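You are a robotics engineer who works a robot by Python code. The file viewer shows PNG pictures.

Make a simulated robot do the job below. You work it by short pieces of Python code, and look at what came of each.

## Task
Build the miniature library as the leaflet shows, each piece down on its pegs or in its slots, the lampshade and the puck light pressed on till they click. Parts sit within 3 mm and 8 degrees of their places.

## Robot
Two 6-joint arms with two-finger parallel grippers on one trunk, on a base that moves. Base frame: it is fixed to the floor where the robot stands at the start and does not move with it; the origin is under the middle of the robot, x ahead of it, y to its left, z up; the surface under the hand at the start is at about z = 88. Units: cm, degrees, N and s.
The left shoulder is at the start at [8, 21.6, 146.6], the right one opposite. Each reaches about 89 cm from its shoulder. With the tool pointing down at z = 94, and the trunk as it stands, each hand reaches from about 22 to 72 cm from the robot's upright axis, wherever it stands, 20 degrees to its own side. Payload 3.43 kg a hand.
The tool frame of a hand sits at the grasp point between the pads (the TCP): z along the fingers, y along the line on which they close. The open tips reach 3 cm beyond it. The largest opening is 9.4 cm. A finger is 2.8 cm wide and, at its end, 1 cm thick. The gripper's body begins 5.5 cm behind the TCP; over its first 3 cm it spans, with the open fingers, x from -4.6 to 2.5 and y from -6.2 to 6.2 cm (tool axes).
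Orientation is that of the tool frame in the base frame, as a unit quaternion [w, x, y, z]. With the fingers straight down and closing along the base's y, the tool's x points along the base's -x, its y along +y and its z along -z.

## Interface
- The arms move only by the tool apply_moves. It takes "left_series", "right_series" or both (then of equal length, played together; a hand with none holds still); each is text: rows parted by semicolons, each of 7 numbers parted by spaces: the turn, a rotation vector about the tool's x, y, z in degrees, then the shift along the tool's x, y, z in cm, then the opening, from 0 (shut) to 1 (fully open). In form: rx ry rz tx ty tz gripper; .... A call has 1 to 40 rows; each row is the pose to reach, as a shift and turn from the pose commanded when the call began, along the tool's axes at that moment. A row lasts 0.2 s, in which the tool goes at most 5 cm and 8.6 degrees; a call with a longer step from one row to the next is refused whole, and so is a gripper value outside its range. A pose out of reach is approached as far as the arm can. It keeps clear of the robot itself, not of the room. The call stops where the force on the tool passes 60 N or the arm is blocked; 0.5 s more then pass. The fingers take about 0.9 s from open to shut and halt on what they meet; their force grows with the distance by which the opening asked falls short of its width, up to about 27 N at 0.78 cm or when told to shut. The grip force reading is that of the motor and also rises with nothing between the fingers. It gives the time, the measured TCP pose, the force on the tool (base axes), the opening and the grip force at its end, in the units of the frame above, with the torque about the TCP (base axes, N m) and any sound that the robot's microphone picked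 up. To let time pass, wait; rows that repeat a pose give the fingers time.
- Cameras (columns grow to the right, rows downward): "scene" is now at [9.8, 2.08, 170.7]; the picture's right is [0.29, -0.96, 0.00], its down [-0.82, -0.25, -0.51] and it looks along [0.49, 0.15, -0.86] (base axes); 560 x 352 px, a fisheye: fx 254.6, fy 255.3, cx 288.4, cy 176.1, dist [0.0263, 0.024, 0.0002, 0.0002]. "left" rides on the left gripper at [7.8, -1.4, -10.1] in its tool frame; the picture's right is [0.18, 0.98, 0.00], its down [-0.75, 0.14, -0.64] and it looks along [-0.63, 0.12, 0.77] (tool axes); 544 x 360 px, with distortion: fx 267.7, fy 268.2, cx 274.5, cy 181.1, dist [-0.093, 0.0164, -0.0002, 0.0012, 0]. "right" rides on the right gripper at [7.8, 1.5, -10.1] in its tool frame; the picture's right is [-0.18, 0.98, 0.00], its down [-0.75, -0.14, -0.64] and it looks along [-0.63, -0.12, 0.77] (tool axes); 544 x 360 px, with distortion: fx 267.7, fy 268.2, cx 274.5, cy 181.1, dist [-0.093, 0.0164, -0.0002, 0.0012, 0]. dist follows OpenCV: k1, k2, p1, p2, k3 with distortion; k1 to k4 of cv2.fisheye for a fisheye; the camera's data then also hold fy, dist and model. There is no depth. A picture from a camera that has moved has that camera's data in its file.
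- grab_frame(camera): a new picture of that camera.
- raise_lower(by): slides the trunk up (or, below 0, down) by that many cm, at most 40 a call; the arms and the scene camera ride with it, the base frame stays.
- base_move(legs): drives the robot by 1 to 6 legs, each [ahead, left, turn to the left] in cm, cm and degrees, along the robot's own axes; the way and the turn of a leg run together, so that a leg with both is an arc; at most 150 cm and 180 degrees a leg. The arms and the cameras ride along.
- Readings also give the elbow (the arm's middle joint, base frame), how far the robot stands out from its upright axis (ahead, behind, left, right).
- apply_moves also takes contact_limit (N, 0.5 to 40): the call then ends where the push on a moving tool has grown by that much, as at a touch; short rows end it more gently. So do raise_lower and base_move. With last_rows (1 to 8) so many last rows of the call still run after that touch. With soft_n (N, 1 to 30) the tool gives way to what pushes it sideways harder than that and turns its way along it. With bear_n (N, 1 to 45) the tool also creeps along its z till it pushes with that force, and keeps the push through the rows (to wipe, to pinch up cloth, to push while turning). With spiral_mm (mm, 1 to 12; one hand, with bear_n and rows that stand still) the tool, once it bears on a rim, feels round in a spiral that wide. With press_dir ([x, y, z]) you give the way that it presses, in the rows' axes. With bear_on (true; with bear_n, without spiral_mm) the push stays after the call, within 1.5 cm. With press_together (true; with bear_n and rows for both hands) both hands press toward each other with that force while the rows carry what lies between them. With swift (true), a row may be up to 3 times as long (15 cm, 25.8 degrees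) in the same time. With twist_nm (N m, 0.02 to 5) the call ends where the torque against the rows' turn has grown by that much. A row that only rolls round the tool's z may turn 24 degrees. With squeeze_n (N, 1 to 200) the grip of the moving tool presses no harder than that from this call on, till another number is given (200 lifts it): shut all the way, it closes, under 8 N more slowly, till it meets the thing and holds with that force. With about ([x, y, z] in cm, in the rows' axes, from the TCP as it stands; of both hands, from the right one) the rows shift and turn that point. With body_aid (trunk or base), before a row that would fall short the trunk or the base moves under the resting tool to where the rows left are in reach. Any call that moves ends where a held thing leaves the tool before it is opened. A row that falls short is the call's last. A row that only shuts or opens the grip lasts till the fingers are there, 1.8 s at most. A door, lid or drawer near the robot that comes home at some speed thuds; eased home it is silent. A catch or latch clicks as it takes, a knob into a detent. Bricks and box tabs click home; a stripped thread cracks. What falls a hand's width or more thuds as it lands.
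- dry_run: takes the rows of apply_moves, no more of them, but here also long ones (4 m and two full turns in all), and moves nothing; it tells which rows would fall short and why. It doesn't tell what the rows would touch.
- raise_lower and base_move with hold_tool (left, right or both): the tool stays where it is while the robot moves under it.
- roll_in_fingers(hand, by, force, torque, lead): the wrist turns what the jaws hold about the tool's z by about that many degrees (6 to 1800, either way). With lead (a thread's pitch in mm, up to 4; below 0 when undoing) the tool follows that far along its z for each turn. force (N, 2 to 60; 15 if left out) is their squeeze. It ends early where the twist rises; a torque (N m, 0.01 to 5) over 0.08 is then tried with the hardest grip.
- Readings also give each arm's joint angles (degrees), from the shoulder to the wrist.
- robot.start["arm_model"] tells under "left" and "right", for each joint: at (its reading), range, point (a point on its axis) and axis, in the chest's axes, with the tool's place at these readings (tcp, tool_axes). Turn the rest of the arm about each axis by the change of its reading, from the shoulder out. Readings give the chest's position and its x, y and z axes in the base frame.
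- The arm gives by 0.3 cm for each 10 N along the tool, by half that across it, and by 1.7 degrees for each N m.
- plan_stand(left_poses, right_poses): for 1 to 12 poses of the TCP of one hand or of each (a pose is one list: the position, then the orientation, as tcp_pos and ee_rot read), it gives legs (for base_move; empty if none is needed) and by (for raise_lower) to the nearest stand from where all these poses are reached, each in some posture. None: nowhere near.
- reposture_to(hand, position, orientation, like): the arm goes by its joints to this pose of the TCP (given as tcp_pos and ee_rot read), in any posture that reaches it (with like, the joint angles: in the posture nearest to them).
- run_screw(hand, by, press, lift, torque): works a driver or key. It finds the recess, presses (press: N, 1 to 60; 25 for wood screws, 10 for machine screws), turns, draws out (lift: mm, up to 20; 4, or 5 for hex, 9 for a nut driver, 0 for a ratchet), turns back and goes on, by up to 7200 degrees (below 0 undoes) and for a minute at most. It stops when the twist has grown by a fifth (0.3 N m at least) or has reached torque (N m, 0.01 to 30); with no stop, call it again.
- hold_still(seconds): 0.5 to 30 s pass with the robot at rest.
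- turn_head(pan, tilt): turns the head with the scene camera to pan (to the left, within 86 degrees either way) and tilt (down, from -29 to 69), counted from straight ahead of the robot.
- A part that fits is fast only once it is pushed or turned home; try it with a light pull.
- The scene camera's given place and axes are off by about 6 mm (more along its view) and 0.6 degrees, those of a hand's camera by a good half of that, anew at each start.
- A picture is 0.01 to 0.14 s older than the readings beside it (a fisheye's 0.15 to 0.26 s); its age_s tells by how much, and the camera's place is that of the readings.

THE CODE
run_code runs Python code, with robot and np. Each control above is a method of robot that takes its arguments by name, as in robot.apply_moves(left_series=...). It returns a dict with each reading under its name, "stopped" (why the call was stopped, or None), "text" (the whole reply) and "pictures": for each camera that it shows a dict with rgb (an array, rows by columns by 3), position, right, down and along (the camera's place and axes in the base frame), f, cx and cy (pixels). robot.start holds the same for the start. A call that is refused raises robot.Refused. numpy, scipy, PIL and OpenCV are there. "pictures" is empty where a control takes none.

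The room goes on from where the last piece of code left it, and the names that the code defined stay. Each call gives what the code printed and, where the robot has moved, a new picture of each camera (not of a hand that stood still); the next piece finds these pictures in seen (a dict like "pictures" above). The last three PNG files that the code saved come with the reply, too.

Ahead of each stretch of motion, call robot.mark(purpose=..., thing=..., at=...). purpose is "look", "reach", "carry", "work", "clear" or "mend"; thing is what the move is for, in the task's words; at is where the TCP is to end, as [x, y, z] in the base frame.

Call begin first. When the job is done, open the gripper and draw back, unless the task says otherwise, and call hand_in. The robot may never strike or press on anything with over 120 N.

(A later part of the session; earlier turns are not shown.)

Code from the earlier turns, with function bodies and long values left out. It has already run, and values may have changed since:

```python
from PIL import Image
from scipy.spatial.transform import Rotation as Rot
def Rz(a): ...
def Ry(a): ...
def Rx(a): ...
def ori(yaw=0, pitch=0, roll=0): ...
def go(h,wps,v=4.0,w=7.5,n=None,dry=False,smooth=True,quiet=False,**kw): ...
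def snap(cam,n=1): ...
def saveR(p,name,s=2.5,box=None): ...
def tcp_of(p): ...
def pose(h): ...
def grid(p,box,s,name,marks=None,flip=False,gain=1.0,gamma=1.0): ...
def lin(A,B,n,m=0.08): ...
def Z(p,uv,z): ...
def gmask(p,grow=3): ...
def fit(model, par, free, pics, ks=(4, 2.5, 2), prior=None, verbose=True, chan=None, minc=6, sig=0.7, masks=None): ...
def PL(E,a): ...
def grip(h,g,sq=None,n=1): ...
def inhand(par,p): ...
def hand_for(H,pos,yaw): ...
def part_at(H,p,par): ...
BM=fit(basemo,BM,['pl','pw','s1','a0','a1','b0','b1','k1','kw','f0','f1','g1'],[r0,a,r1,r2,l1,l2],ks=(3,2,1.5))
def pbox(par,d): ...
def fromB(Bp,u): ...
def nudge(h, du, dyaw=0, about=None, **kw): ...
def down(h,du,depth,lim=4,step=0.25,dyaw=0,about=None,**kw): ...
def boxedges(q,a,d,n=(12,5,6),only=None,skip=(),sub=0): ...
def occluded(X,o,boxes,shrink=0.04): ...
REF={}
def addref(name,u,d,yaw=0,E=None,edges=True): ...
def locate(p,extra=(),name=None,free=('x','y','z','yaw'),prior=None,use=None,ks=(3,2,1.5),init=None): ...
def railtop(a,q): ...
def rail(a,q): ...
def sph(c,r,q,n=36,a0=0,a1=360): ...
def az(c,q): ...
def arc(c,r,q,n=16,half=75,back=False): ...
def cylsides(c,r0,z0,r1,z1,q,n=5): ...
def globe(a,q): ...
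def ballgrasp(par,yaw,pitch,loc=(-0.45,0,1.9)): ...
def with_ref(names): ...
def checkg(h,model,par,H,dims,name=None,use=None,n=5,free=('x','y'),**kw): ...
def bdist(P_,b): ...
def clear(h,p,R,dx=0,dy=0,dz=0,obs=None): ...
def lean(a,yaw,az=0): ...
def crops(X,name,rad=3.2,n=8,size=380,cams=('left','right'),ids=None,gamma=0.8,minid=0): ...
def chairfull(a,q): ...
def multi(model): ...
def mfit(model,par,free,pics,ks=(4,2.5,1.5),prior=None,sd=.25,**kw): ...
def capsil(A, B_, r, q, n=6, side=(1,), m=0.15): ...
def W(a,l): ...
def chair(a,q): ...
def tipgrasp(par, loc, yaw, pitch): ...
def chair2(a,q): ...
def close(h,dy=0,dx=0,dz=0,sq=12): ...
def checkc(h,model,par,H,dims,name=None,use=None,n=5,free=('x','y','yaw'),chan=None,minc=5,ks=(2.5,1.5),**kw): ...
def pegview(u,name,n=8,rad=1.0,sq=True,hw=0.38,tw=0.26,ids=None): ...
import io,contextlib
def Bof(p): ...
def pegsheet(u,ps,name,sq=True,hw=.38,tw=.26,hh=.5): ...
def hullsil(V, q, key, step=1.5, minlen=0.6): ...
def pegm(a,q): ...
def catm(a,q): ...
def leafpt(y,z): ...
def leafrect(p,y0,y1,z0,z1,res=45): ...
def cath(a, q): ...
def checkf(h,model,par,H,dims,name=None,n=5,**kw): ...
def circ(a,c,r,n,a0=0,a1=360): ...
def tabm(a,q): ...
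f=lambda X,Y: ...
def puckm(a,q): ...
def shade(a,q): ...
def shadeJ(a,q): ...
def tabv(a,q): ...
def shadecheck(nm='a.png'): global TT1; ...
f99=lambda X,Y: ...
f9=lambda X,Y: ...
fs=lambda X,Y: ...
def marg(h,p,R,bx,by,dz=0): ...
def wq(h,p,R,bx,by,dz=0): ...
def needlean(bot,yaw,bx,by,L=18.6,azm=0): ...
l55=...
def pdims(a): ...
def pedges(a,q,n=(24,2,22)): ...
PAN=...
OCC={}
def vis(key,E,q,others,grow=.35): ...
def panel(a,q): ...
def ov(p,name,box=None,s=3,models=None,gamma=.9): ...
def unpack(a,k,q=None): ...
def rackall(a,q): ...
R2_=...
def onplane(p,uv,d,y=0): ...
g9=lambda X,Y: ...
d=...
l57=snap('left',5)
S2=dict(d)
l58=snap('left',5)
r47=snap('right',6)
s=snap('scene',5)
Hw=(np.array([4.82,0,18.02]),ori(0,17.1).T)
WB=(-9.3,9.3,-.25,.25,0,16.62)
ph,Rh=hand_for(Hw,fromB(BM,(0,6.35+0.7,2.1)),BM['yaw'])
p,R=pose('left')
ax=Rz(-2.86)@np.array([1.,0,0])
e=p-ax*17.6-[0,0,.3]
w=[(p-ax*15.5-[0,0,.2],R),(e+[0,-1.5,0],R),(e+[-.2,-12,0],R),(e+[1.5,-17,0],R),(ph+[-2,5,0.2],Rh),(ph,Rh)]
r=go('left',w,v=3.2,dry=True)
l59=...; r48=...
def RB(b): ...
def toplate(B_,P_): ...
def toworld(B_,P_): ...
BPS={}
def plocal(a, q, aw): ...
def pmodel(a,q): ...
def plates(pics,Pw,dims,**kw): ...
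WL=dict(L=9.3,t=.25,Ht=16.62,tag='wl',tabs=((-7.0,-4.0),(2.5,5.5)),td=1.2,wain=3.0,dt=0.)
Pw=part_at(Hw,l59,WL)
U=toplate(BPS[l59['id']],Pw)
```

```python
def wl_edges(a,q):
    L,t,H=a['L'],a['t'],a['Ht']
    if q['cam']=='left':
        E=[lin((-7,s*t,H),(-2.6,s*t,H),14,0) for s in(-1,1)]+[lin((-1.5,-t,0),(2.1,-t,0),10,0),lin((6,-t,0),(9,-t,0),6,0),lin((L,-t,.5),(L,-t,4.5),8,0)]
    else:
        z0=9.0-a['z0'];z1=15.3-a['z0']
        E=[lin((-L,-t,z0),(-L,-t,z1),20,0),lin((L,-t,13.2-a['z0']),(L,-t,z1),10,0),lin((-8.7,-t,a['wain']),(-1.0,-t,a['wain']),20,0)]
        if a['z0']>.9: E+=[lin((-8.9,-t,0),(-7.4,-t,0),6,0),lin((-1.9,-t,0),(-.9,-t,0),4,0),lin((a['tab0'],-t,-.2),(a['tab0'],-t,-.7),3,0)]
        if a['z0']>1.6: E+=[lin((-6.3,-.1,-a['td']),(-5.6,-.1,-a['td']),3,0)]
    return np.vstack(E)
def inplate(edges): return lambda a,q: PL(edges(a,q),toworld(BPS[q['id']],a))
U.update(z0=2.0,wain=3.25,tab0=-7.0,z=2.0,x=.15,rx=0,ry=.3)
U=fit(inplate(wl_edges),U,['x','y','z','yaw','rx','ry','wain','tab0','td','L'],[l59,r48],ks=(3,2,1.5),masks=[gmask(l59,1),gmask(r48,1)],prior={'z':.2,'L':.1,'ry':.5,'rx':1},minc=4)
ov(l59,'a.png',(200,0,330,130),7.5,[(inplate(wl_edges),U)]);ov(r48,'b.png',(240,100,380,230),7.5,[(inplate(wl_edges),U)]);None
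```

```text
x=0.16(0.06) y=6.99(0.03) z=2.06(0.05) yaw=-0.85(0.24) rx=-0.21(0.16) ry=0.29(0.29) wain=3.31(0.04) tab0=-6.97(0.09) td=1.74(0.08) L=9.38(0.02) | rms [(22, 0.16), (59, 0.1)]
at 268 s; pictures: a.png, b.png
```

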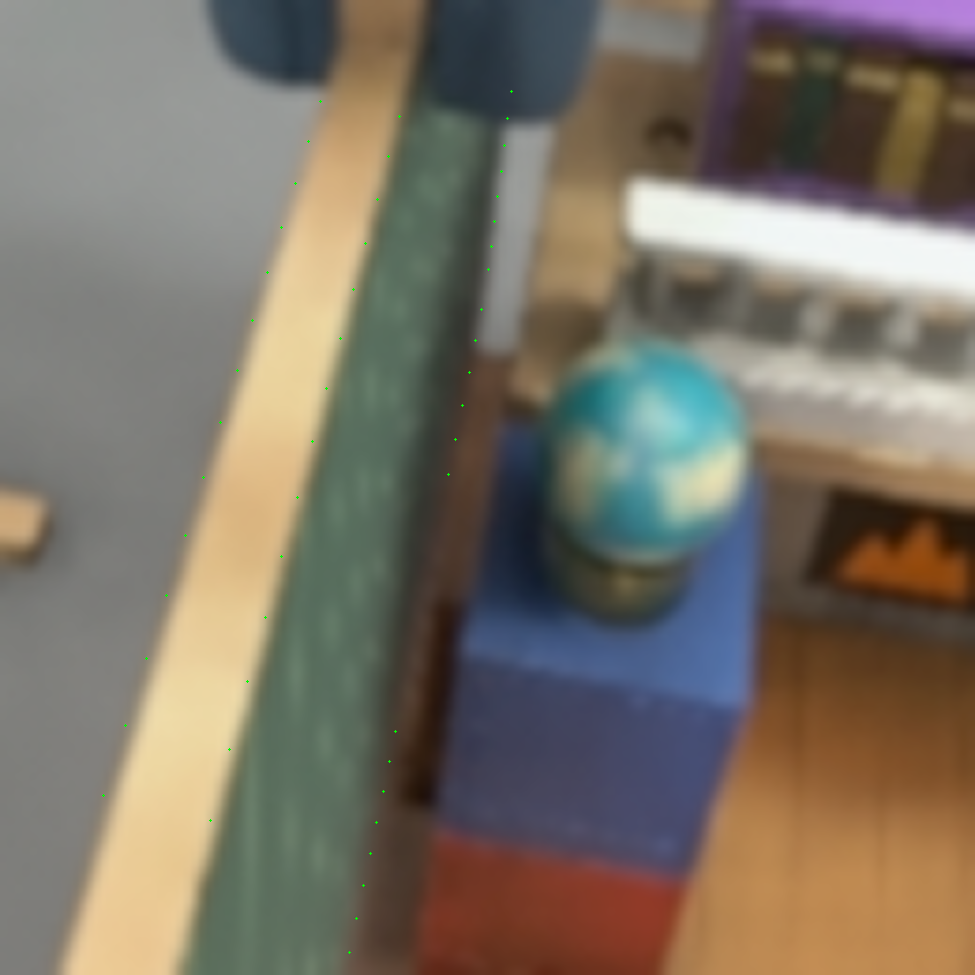

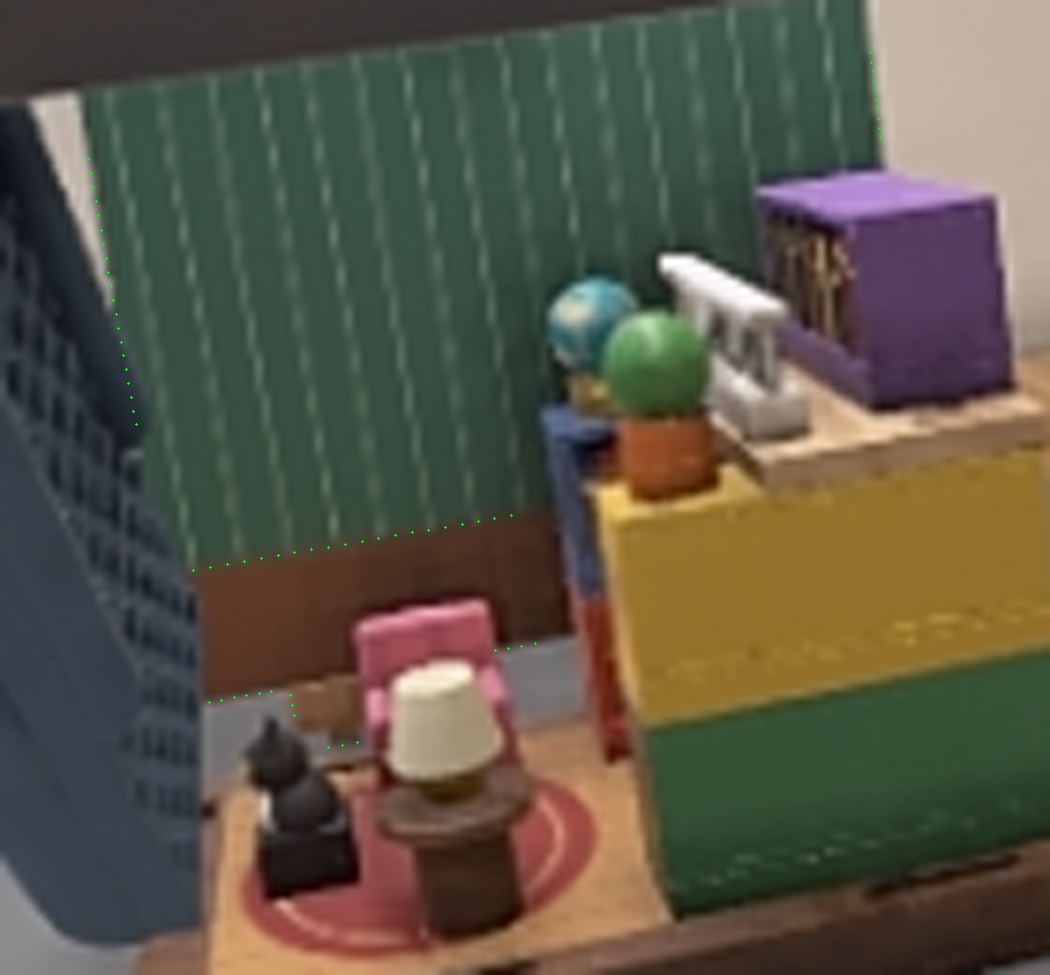

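```python
U.update(td=1.3)
robot.mark(purpose='carry',thing='side wall',at=hand_for(Hw,fromB(BM,(0,6.35,0)),BM['yaw'])[0].round(1).tolist())
Pw=toworld(BPS[l59['id']],U);Hw=inhand(Pw,l59);print(Hw[0])
nudge('left',[-0.15,-0.6,-0.4],0.35,about=[Pw['x'],Pw['y'],0],v=0.6)
def wallcheck(edges,U0,H,free=('x','y','z','yaw','rx','ry'),bl=(200,0,330,130),br=(240,100,380,230),dims=WB,prior=None,ks=(2.5,1.5),h='left',**kw):
    pl=snap('left',6);pr=snap('right',8)
    Pw=part_at(H,pl if h=='left' else pr,U0);plates([pl,pr],Pw,dims,**kw);U=toplate(BPS[(pl if h=='left' else pr)['id']],Pw)
    print('by hand',{k:round(float(U[k]),2) for k in('x','y','z','yaw','rx','ry')});U['z0']=U['z']
    U=fit(inplate(edges),U,list(free),[pl,pr],ks=ks,masks=[gmask(pl,1),gmask(pr,1)],prior=prior or {'x':.3,'y':.3,'z':.2,'yaw':.3,'ry':.4,'rx':.6},minc=4)
    ims=[ov(p,None,b,min(780/(b[2]-b[0]),900/(b[3]-b[1])),[(inplate(edges),U)]) for p,b in((pl,bl),(pr,br))];Hh=max(i.shape[0] for i in ims)
    Image.fromarray(np.hstack([np.pad(i,((0,Hh-i.shape[0]),(0,4),(0,0))) for i in ims])).save('a.png');return pl,pr,U
l60,r49,U=wallcheck(wl_edges,U,Hw)
```

```text
[ 4.55  0.08 17.92]
left p [ 59.77  16.3  110.75] yaw/roll/pitch [-2.43 -0.09 17.1 ] F [-0.3, -0.1, -0.8] T [0.0, 0.0, 0.04] w 0.47 gf 26.9
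  t 269.1 stopped: None ["left joints allow a turn about the tool's z of: [180.0, -160.0]"]
x=60.37(0.02) y=10.02(0.01) z=90.51(0.02) yaw=-2.86(0.08) | rms [(243, 0.52)]
   6dof [60.45 10.02 90.5  -2.54  0.28 -0.62]
x=60.16(0.01) y=10.04(0.04) z=90.68(0.02) yaw=-2.30(0.13) | rms [(520, 0.45)]
   6dof [60.21 10.05 90.68 -2.77  0.15 -0.4 ]
by hand {'x': -0.01, 'y': 6.3, 'z': 1.75, 'yaw': -0.51, 'rx': -0.03, 'ry': 0.45}
x=-0.12(0.07) y=6.35(0.03) z=1.69(0.03) yaw=0.05(0.15) rx=0.07(0.11) ry=0.77(0.30) | rms [(43, 0.36), (52, 0.18)]
at 269 s; pictures: scene, left, a.png
```

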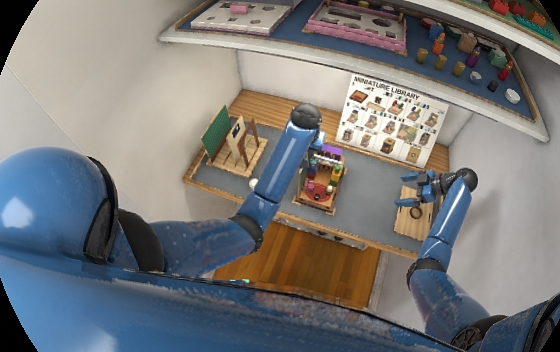

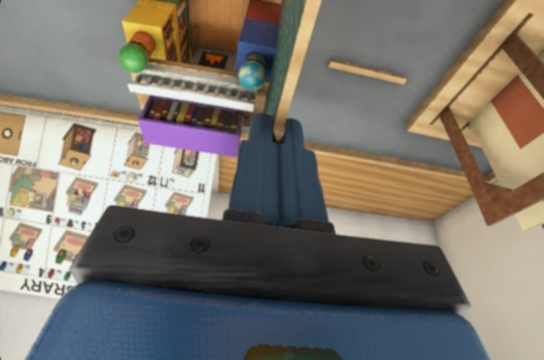

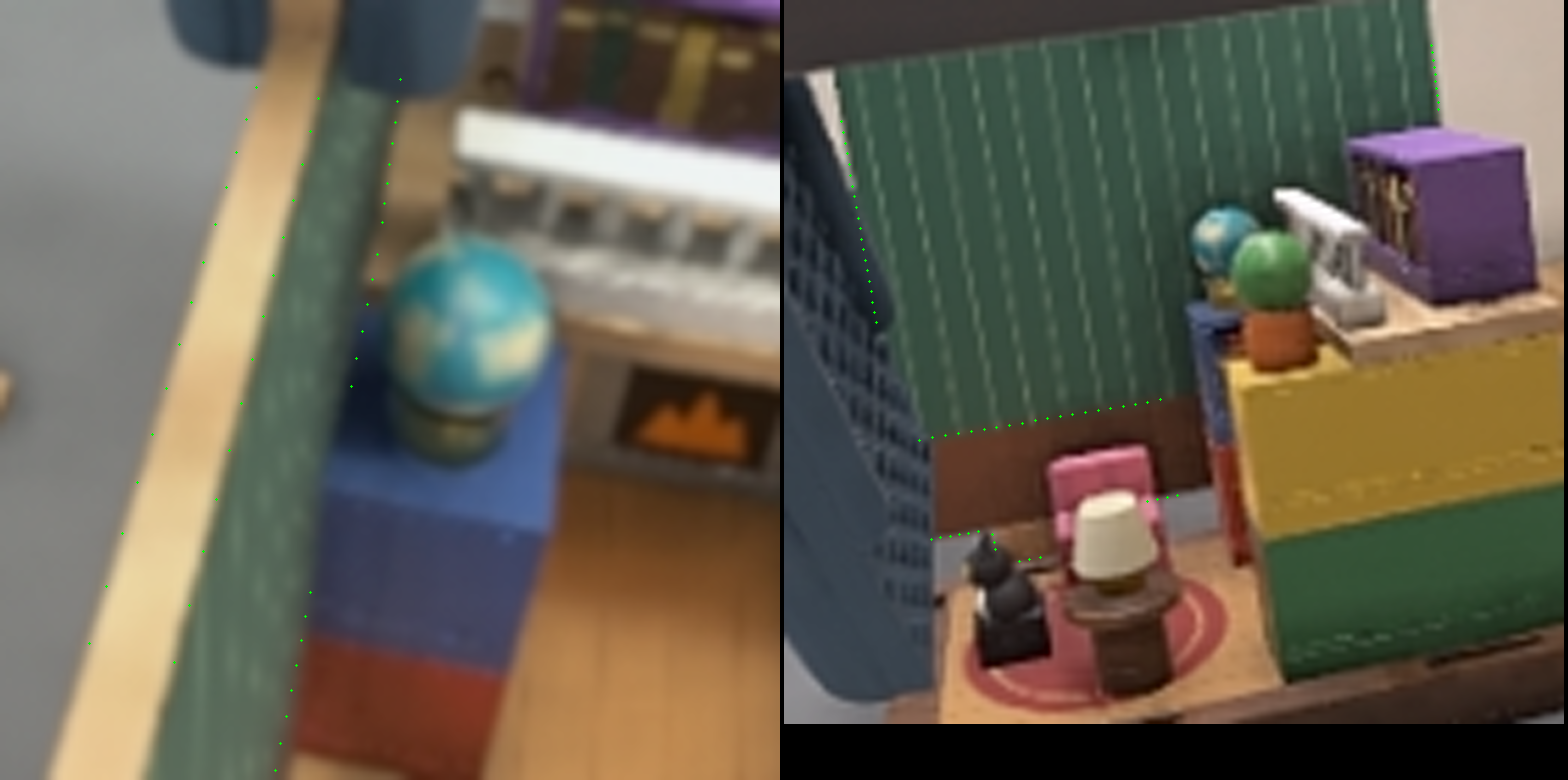

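```python
r=down('left',(0.04,0.02),2.1,lim=5,step=0.3)
l61,r50,U=wallcheck(wl_edges,U,Hw)
```

```text
left p [ 59.83  16.33 109.05] yaw/roll/pitch [-2.51 -0.05 17.14] F [0.2, 0.5, -1.1] T [0.09, -0.03, -0.05] w 0.47 gf 27.1
  t 271.4 stopped: stopped in row 8 (left hand): the force on the tool changed by as much as was asked; the commanded pose now lies on the row's line, as far along as the tool got ["left joints allow a turn about the tool's z of: [180.0, -160.0]", "stopped in row 8 (left hand): the force on the tool changed by as much as was asked; the commanded pose now lies on the row's line, as far along as the tool got"]
x=60.43(0.01) y=10.01(0.01) z=90.57(0.02) yaw=-2.81(0.06) | rms [(267, 0.37)]
   6dof [60.45 10.03 90.59 -2.58  0.24 -0.35]
x=60.15(0.01) y=10.06(0.04) z=90.68(0.01) yaw=-2.03(0.12) | rms [(506, 0.43)]
   6dof [60.18 10.1  90.7  -2.31  0.39 -0.3 ]
by hand {'x': 0.03, 'y': 6.32, 'z': -0.04, 'yaw': -0.54, 'rx': 0.06, 'ry': 0.14}
x=0.10(0.08) y=6.50(0.03) z=-0.05(0.04) yaw=-0.01(0.16) rx=0.60(0.11) ry=0.16(0.32) | rms [(42, 0.4), (34, 0.08)]
at 271 s; pictures: scene, left, a.png
```

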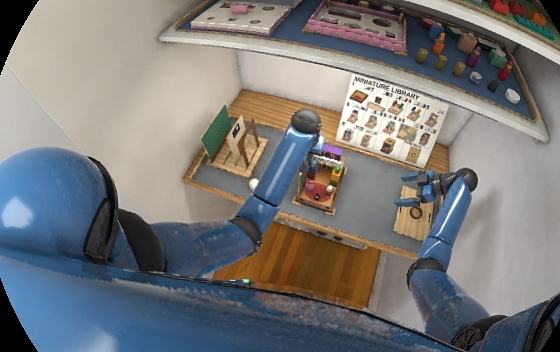

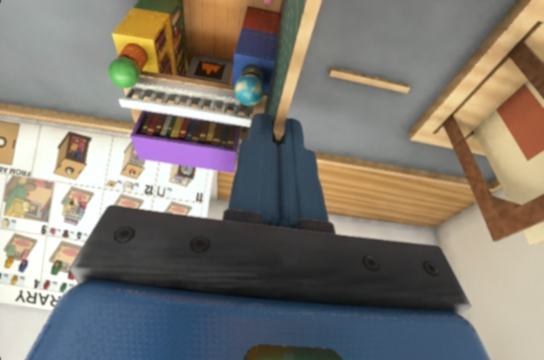

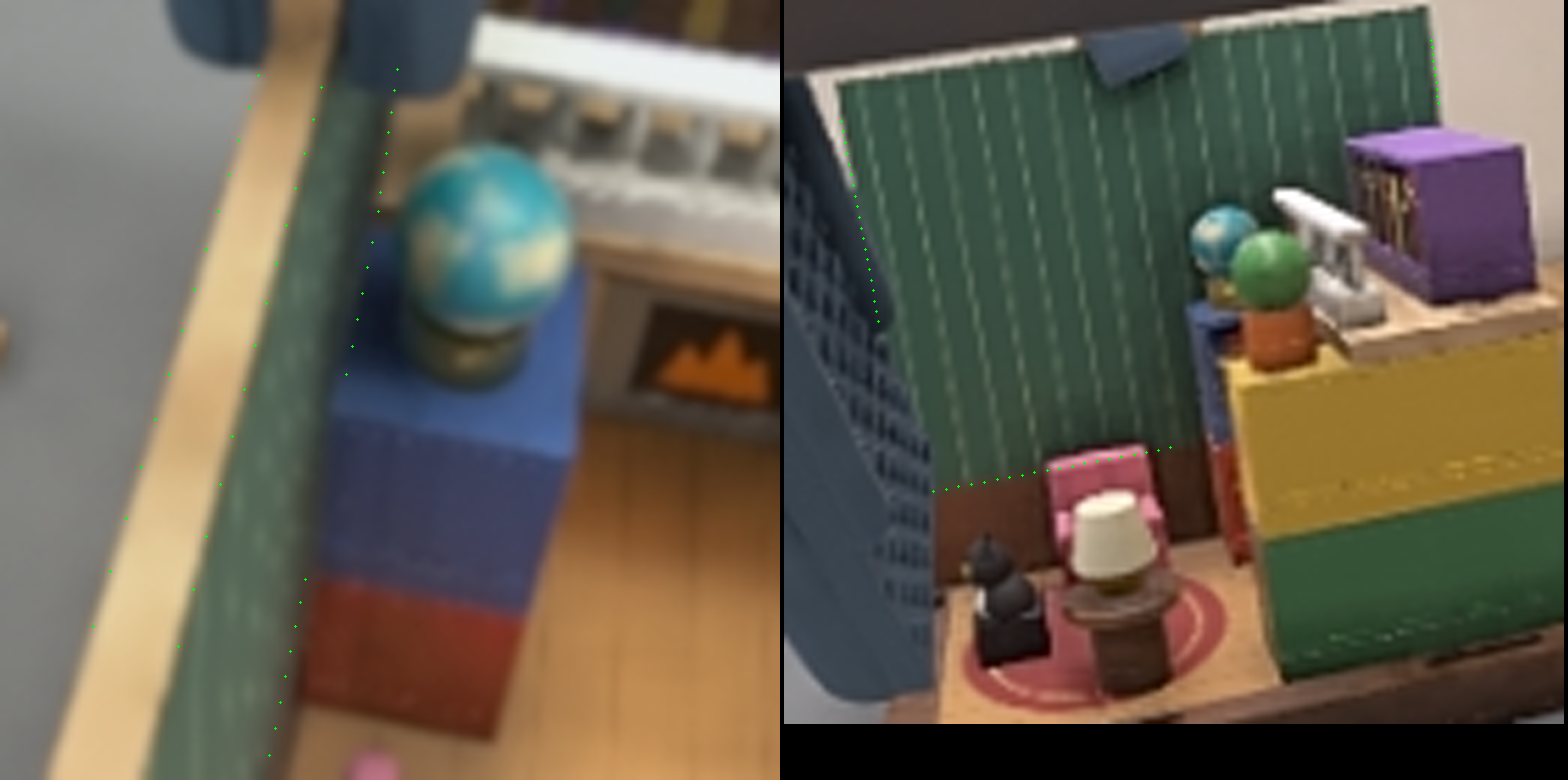

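```python
WL.update(L=9.35,td=1.3,wain=3.3)
addref('lwall',(0,6.35,0),(-9.35,9.35,-.25,.25,0,16.62),edges=False)
p,R=pose('left')
robot.mark(purpose='clear',thing='side wall',at=[55,17,112])
grip('left',0.24)
robot.mark(purpose='reach',thing='back wall',at=[64.5,45.7,107.7])
w=[(p+[-2.5,0.12,2.8],R,0.24),((54.5,20,112),R,0.26),((53.5,35,111.3),R,0.3),((54,46.1,110.5),ori(-2.9,15),0.32)]
r=go('left',w,dry=True)
if 'every row' in r['text']:
    go('left',w)
    del PAN['s2'];OCC.clear()
    l62=snap('left',6);r51=snap('right',6)
    BK=unpack(R2_,'bk',l55)
    BK=fit(panel,BK,['x','y','rx'],[l62],ks=(4,2.5,1.5),masks=[gmask(l62,1)],prior={'x':.2})
    ov(l62,'a.png',(130,0,400,240),4,[(panel,BK)]);grid(r51,(200,60,400,240),5,'b.png',flip=True)
    print(W(BK,(0,0,BK['Ht'])),W(BK,(-BK['L'],0,BK['Ht'])))
```

```text
left p [ 59.86  16.33 109.01] yaw/roll/pitch [-2.51 -0.04 17.15] F [0.0, 0.3, 0.5] T [0.0, 0.02, 0.01] w 2.27 gf 0.0
  t 272.2 stopped: None ["left joints allow a turn about the tool's z of: [180.0, -160.0]"]
10 every row is in reach
left p [ 53.82  46.03 110.42] yaw/roll/pitch [-2.58 -0.28 14.92] F [-0.1, 0.4, -0.1] T [-0.03, 0.03, 0.03] w 3.1 gf 0.2
  t 274.9 stopped: None ["left joints allow a turn about the tool's z of: [140.0, -190.0]"]
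x=64.87(0.12) y=44.69(0.03) rx=-3.21(0.12) | rms [(72, 0.2)]
[ 64.94  45.59 106.29] [ 59.02  45.89 106.3 ]
at 275 s; pictures: scene, left, a.png, b.png
```

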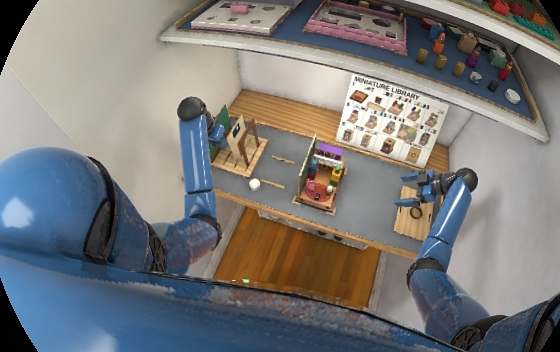

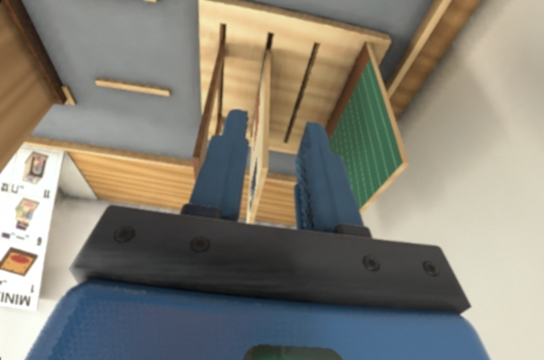

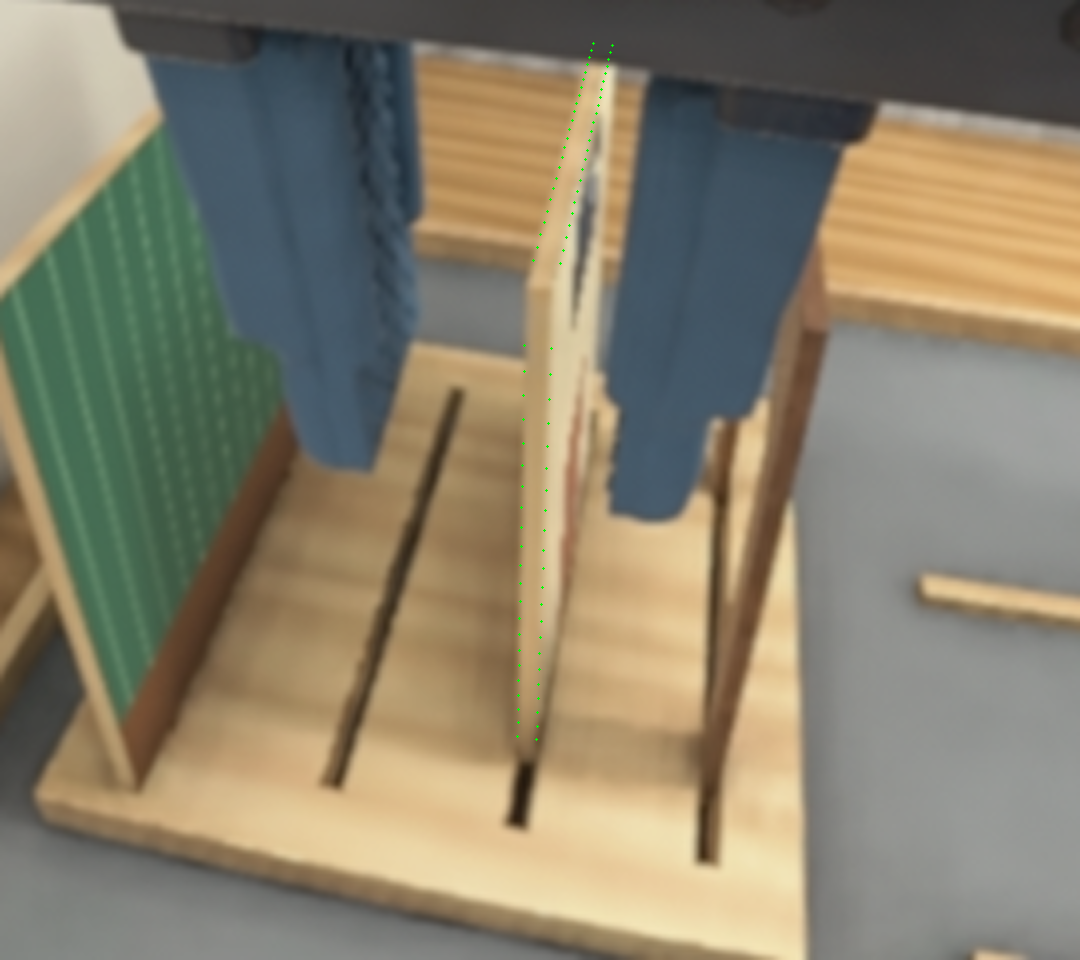

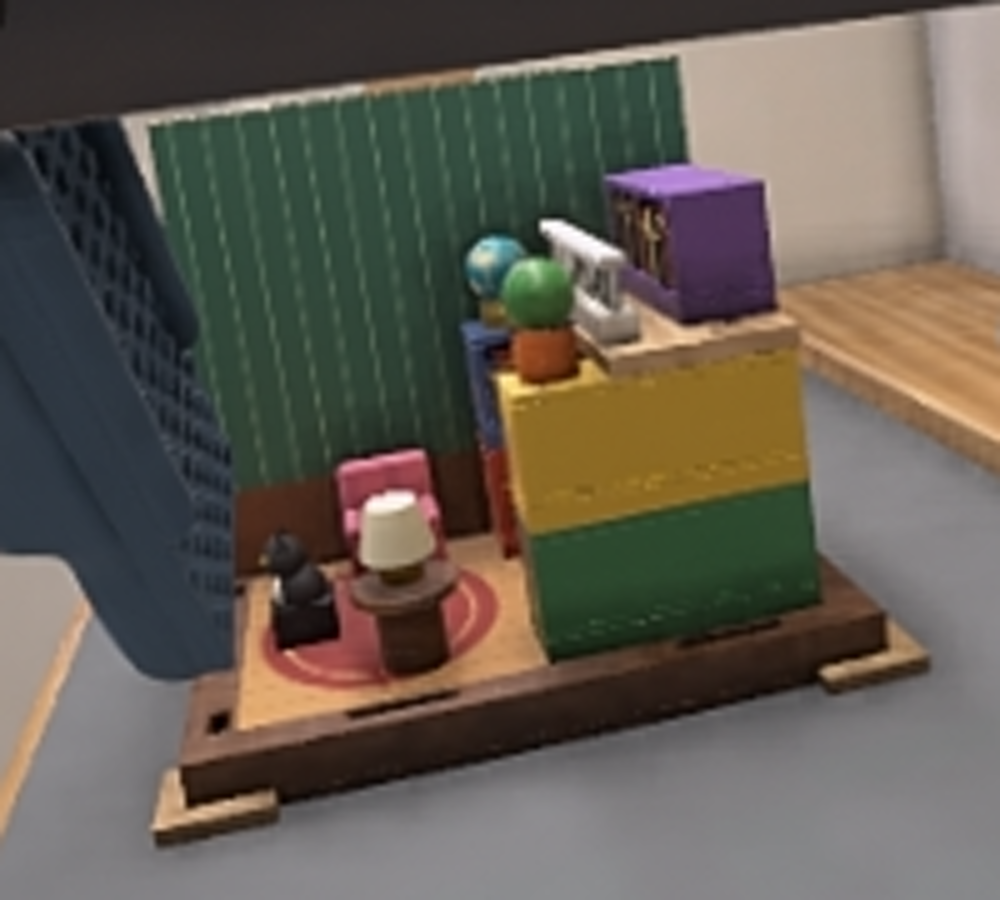

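```python
BK0=dict(BK,rx=0.,Ht=16.3)
Rg=ori(BK0['yaw'],15);Pg=W(BK0,(-0.3,0.42,16.3))-Rg[:,2]*1.3;print(Pg)
robot.mark(purpose='reach',thing='back wall',at=Pg.round(1).tolist())
w=[(Pg+Rz(BK0['yaw'])@[-5,0.25,1.0],Rg,0.32),(Pg,Rg,0.32)]
r=go('left',w,v=3,dry=True)
if 'every row' in r['text']:
    go('left',w,v=3)
    l63=snap('left',6)
    d=fit(lambda a,q:pedges(a,q,(60,2,22)),BK,['y','rx'],[l63],ks=(5,3,1.5),masks=[gmask(l63,1)],prior={'rx':.5})
    ov(l63,'a.png',(200,0,360,240),4.2,[(lambda a,q:pedges(a,q,(60,2,22)),d)]);t,R=tcp_of(l63);print(R.T@(W(d,(0,0,16.3))-t),R.T@(W(d,(0,0,0))-t))
```

```text
[ 64.28  45.14 107.62]
5 every row is in reach
left p [ 64.32  45.29 107.59] yaw/roll/pitch [-3.05  0.1  15.36] F [-0.4, -0.4, 0.4] T [0.0, -0.01, -0.03] w 3.1 gf 0.0
  t 276.4 stopped: None ["left joints allow a turn about the tool's z of: [150.0, -190.0]"]
y=44.67(0.01) rx=-3.61(0.04) | rms [(168, 0.37)]
[-0.24  0.44  1.38] [ 4.09 -0.62 17.06]
at 276 s; pictures: scene, left, a.png
```

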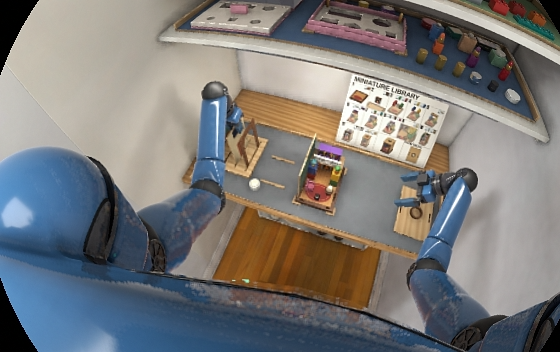

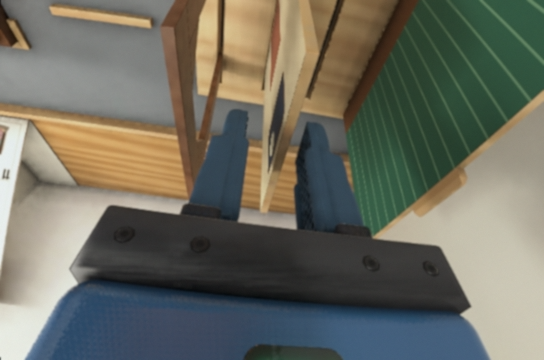

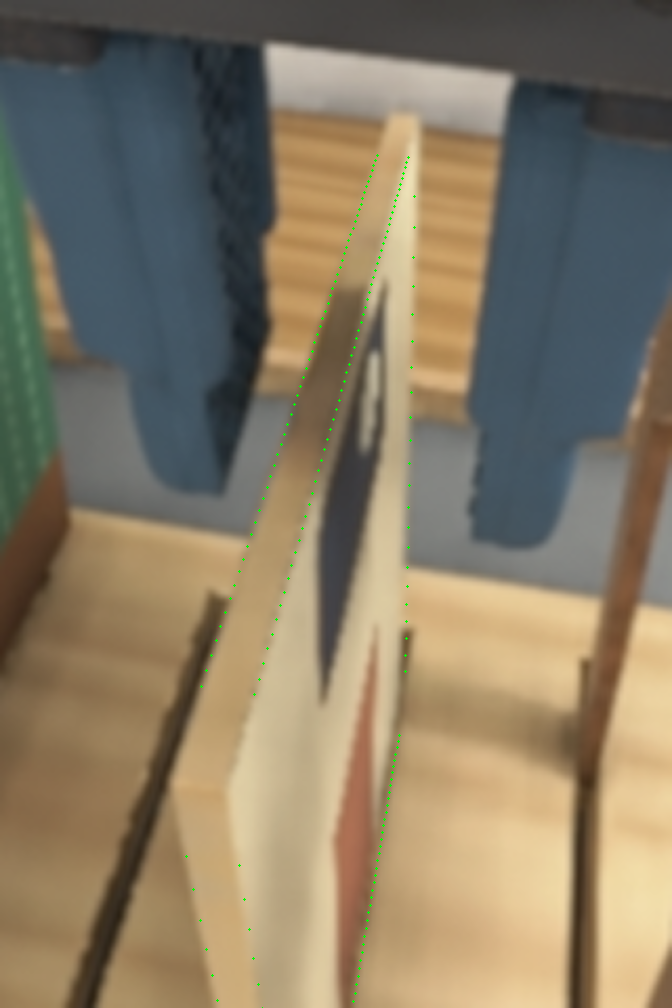

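```python
g=lambda X,Y,b=(200,0,360,240),s=4.2:(b[2]-X/s-.5,b[3]-Y/s-.5)
print('top corners',onplane(l63,g(205,790),d),onplane(l63,g(403,117),d),Z(l63,g(205,790),106.35),Z(l63,g(403,117),106.35))
close('left',dy=-0.56,sq=200)
l64=snap('left',5)
t,R=tcp_of(l64);BKw=dict(d,rx=0.);Hb=inhand(BKw,l64);print(Hb[0])
robot.mark(purpose='carry',thing='back wall',at=[69.6,11,109])
p,R=pose('left')
go('left',[(p+[0,0,3.2],R)],v=0.9,contact_limit=12)
l65=snap('left',5);r52=snap('right',6)
Image.fromarray(np.hstack([grid(pp,(200,0,360,240),4,None,flip=True) for pp in(l64,l65)])).save('a.png')
s=snap('scene',5);grid(s,(185,85,295,185),9,'b.png');None
```

```text
top corners [-5.81  0.   15.99] [ 6.15  0.   16.37] [ 58.97  45.92 106.35] [ 71.15  45.4  106.35]
left p [ 64.36  44.78 107.64] yaw/roll/pitch [-2.96  0.26 15.26] F [-0.5, 1.2, 1.6] T [0.01, 0.06, 0.02] w 0.39 gf 26.7
  t 277.4 stopped: None ["left joints allow a turn about the tool's z of: [150.0, -190.0]"]
[ 4.13 -0.16 17.09]
left p [ 64.32  44.85 110.77] yaw/roll/pitch [-3.1   0.29 15.18] F [-0.3, 0.5, -1.2] T [-0.02, 0.01, 0.01] w 0.39 gf 27.2
  t 279.1 stopped: None ["left joints allow a turn about the tool's z of: [150.0, -190.0]"]
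at 279 s; pictures: scene, left, a.png, b.png
```

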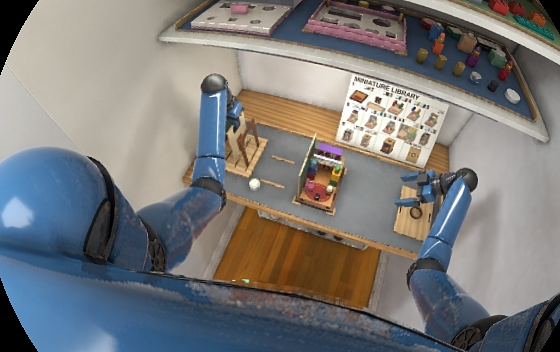

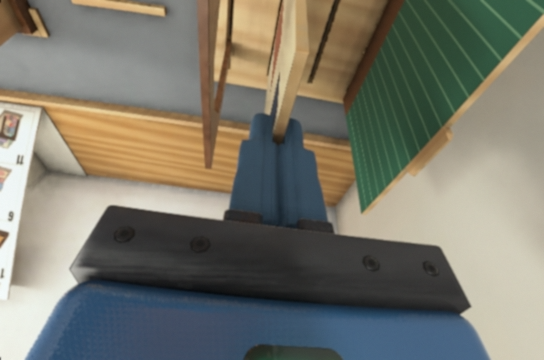

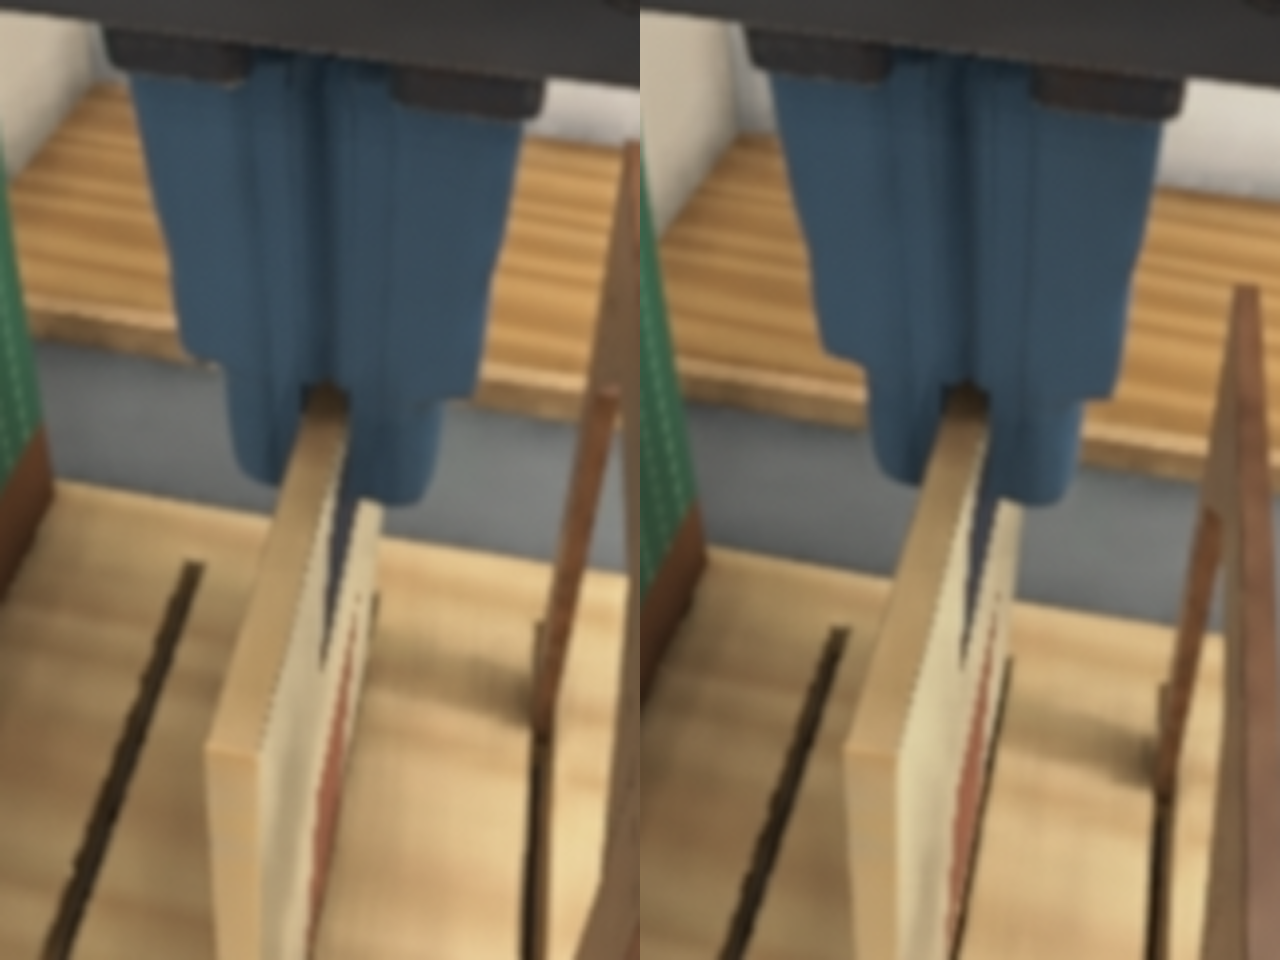

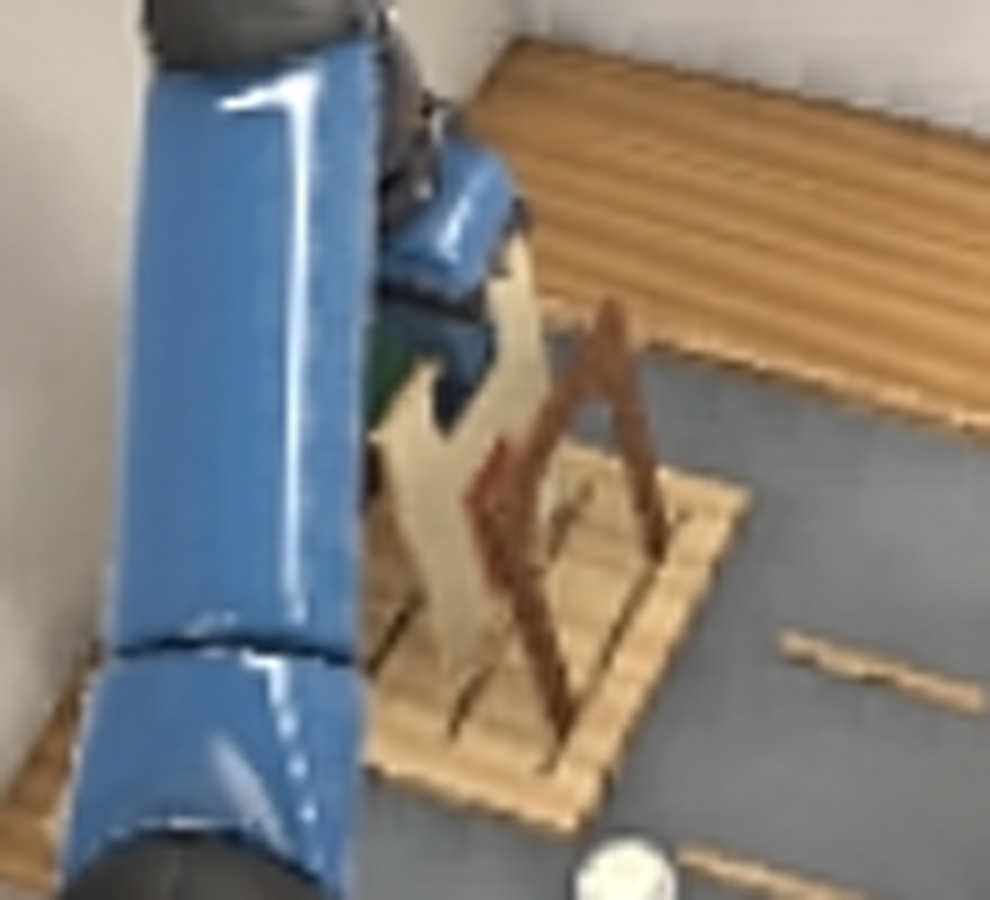

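```python
Hb=(np.array([3.98,0,17.12]),ori(0,15.25).T);BB=(-6.05,6.05,-.25,.25,0,16.3)
ph,Rh=hand_for(Hb,fromB(BM,(9.8,-0.25,2.1)),BM['yaw']-90);print(ph)
p2=hand_for(Hb,fromB(BM,(11.2,1.5,2.3)),BM['yaw']-90)[0];p1=hand_for(Hb,fromB(BM,(10.9,14.5,2.5)),BM['yaw']-90)[0]
p,R=pose('left');ax=Rz(-2.9)@np.array([1.,0,0])
robot.mark(purpose='carry',thing='back wall',at=ph.round(1).tolist())
w=[(p-ax*12,R),(p-ax*13.8+[0,-2,0],ori(-6,15)),((50.8,38,110.6),ori(-18,15)),((56,30,110.6),ori(-50,15)),((64,28,110.6),ori(-82,15)),(p1,Rh),(p2,Rh),(ph,Rh)]
r=go('left',w,v=3.2,dry=True)
for pp,RR in w[-3:]: clear('left',pp,RR)
if 'every row' in r['text']:
    go('left',w,v=3.2)
    l66=snap('left',6);r53=snap('right',8)
    saveR(l66,'a.png',2.5);grid(r53,(190,60,390,240),5.5,'b.png',flip=True)
```

```text
[ 70.27  10.01 110.22]
24 every row is in reach
left [ 72.1  24.7 110.6] err 0.00 [  2.  53.   0.  40.  15. -95. -94.] {'shelf': 7.9, 'side': 26.4, 'back': 20.1, 'leaf': 22.0}
left [ 71.8  11.7 110.4] err 0.00 [-10.  55.   0.  36.  15. -89. -83.] {'shelf': 7.5, 'side': 37.4, 'back': 29.3, 'leaf': 13.6}
left [ 70.3  10.  110.2] err 0.00 [-11.  51.   0.  43.  15. -92. -80.] {'shelf': 8.6, 'side': 38.1, 'back': 30.6, 'leaf': 14.4}
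left p [ 70.25   9.92 110.31] yaw/roll/pitch [-92.52  -0.15  15.25] F [0.0, -0.1, -1.2] T [0.0, 0.01, 0.0] w 0.39 gf 27.3
  t 284.4 stopped: None ["left joints allow a turn about the tool's z of: [90.0, -250.0]"]
at 284 s; pictures: scene, left, a.png, b.png
```

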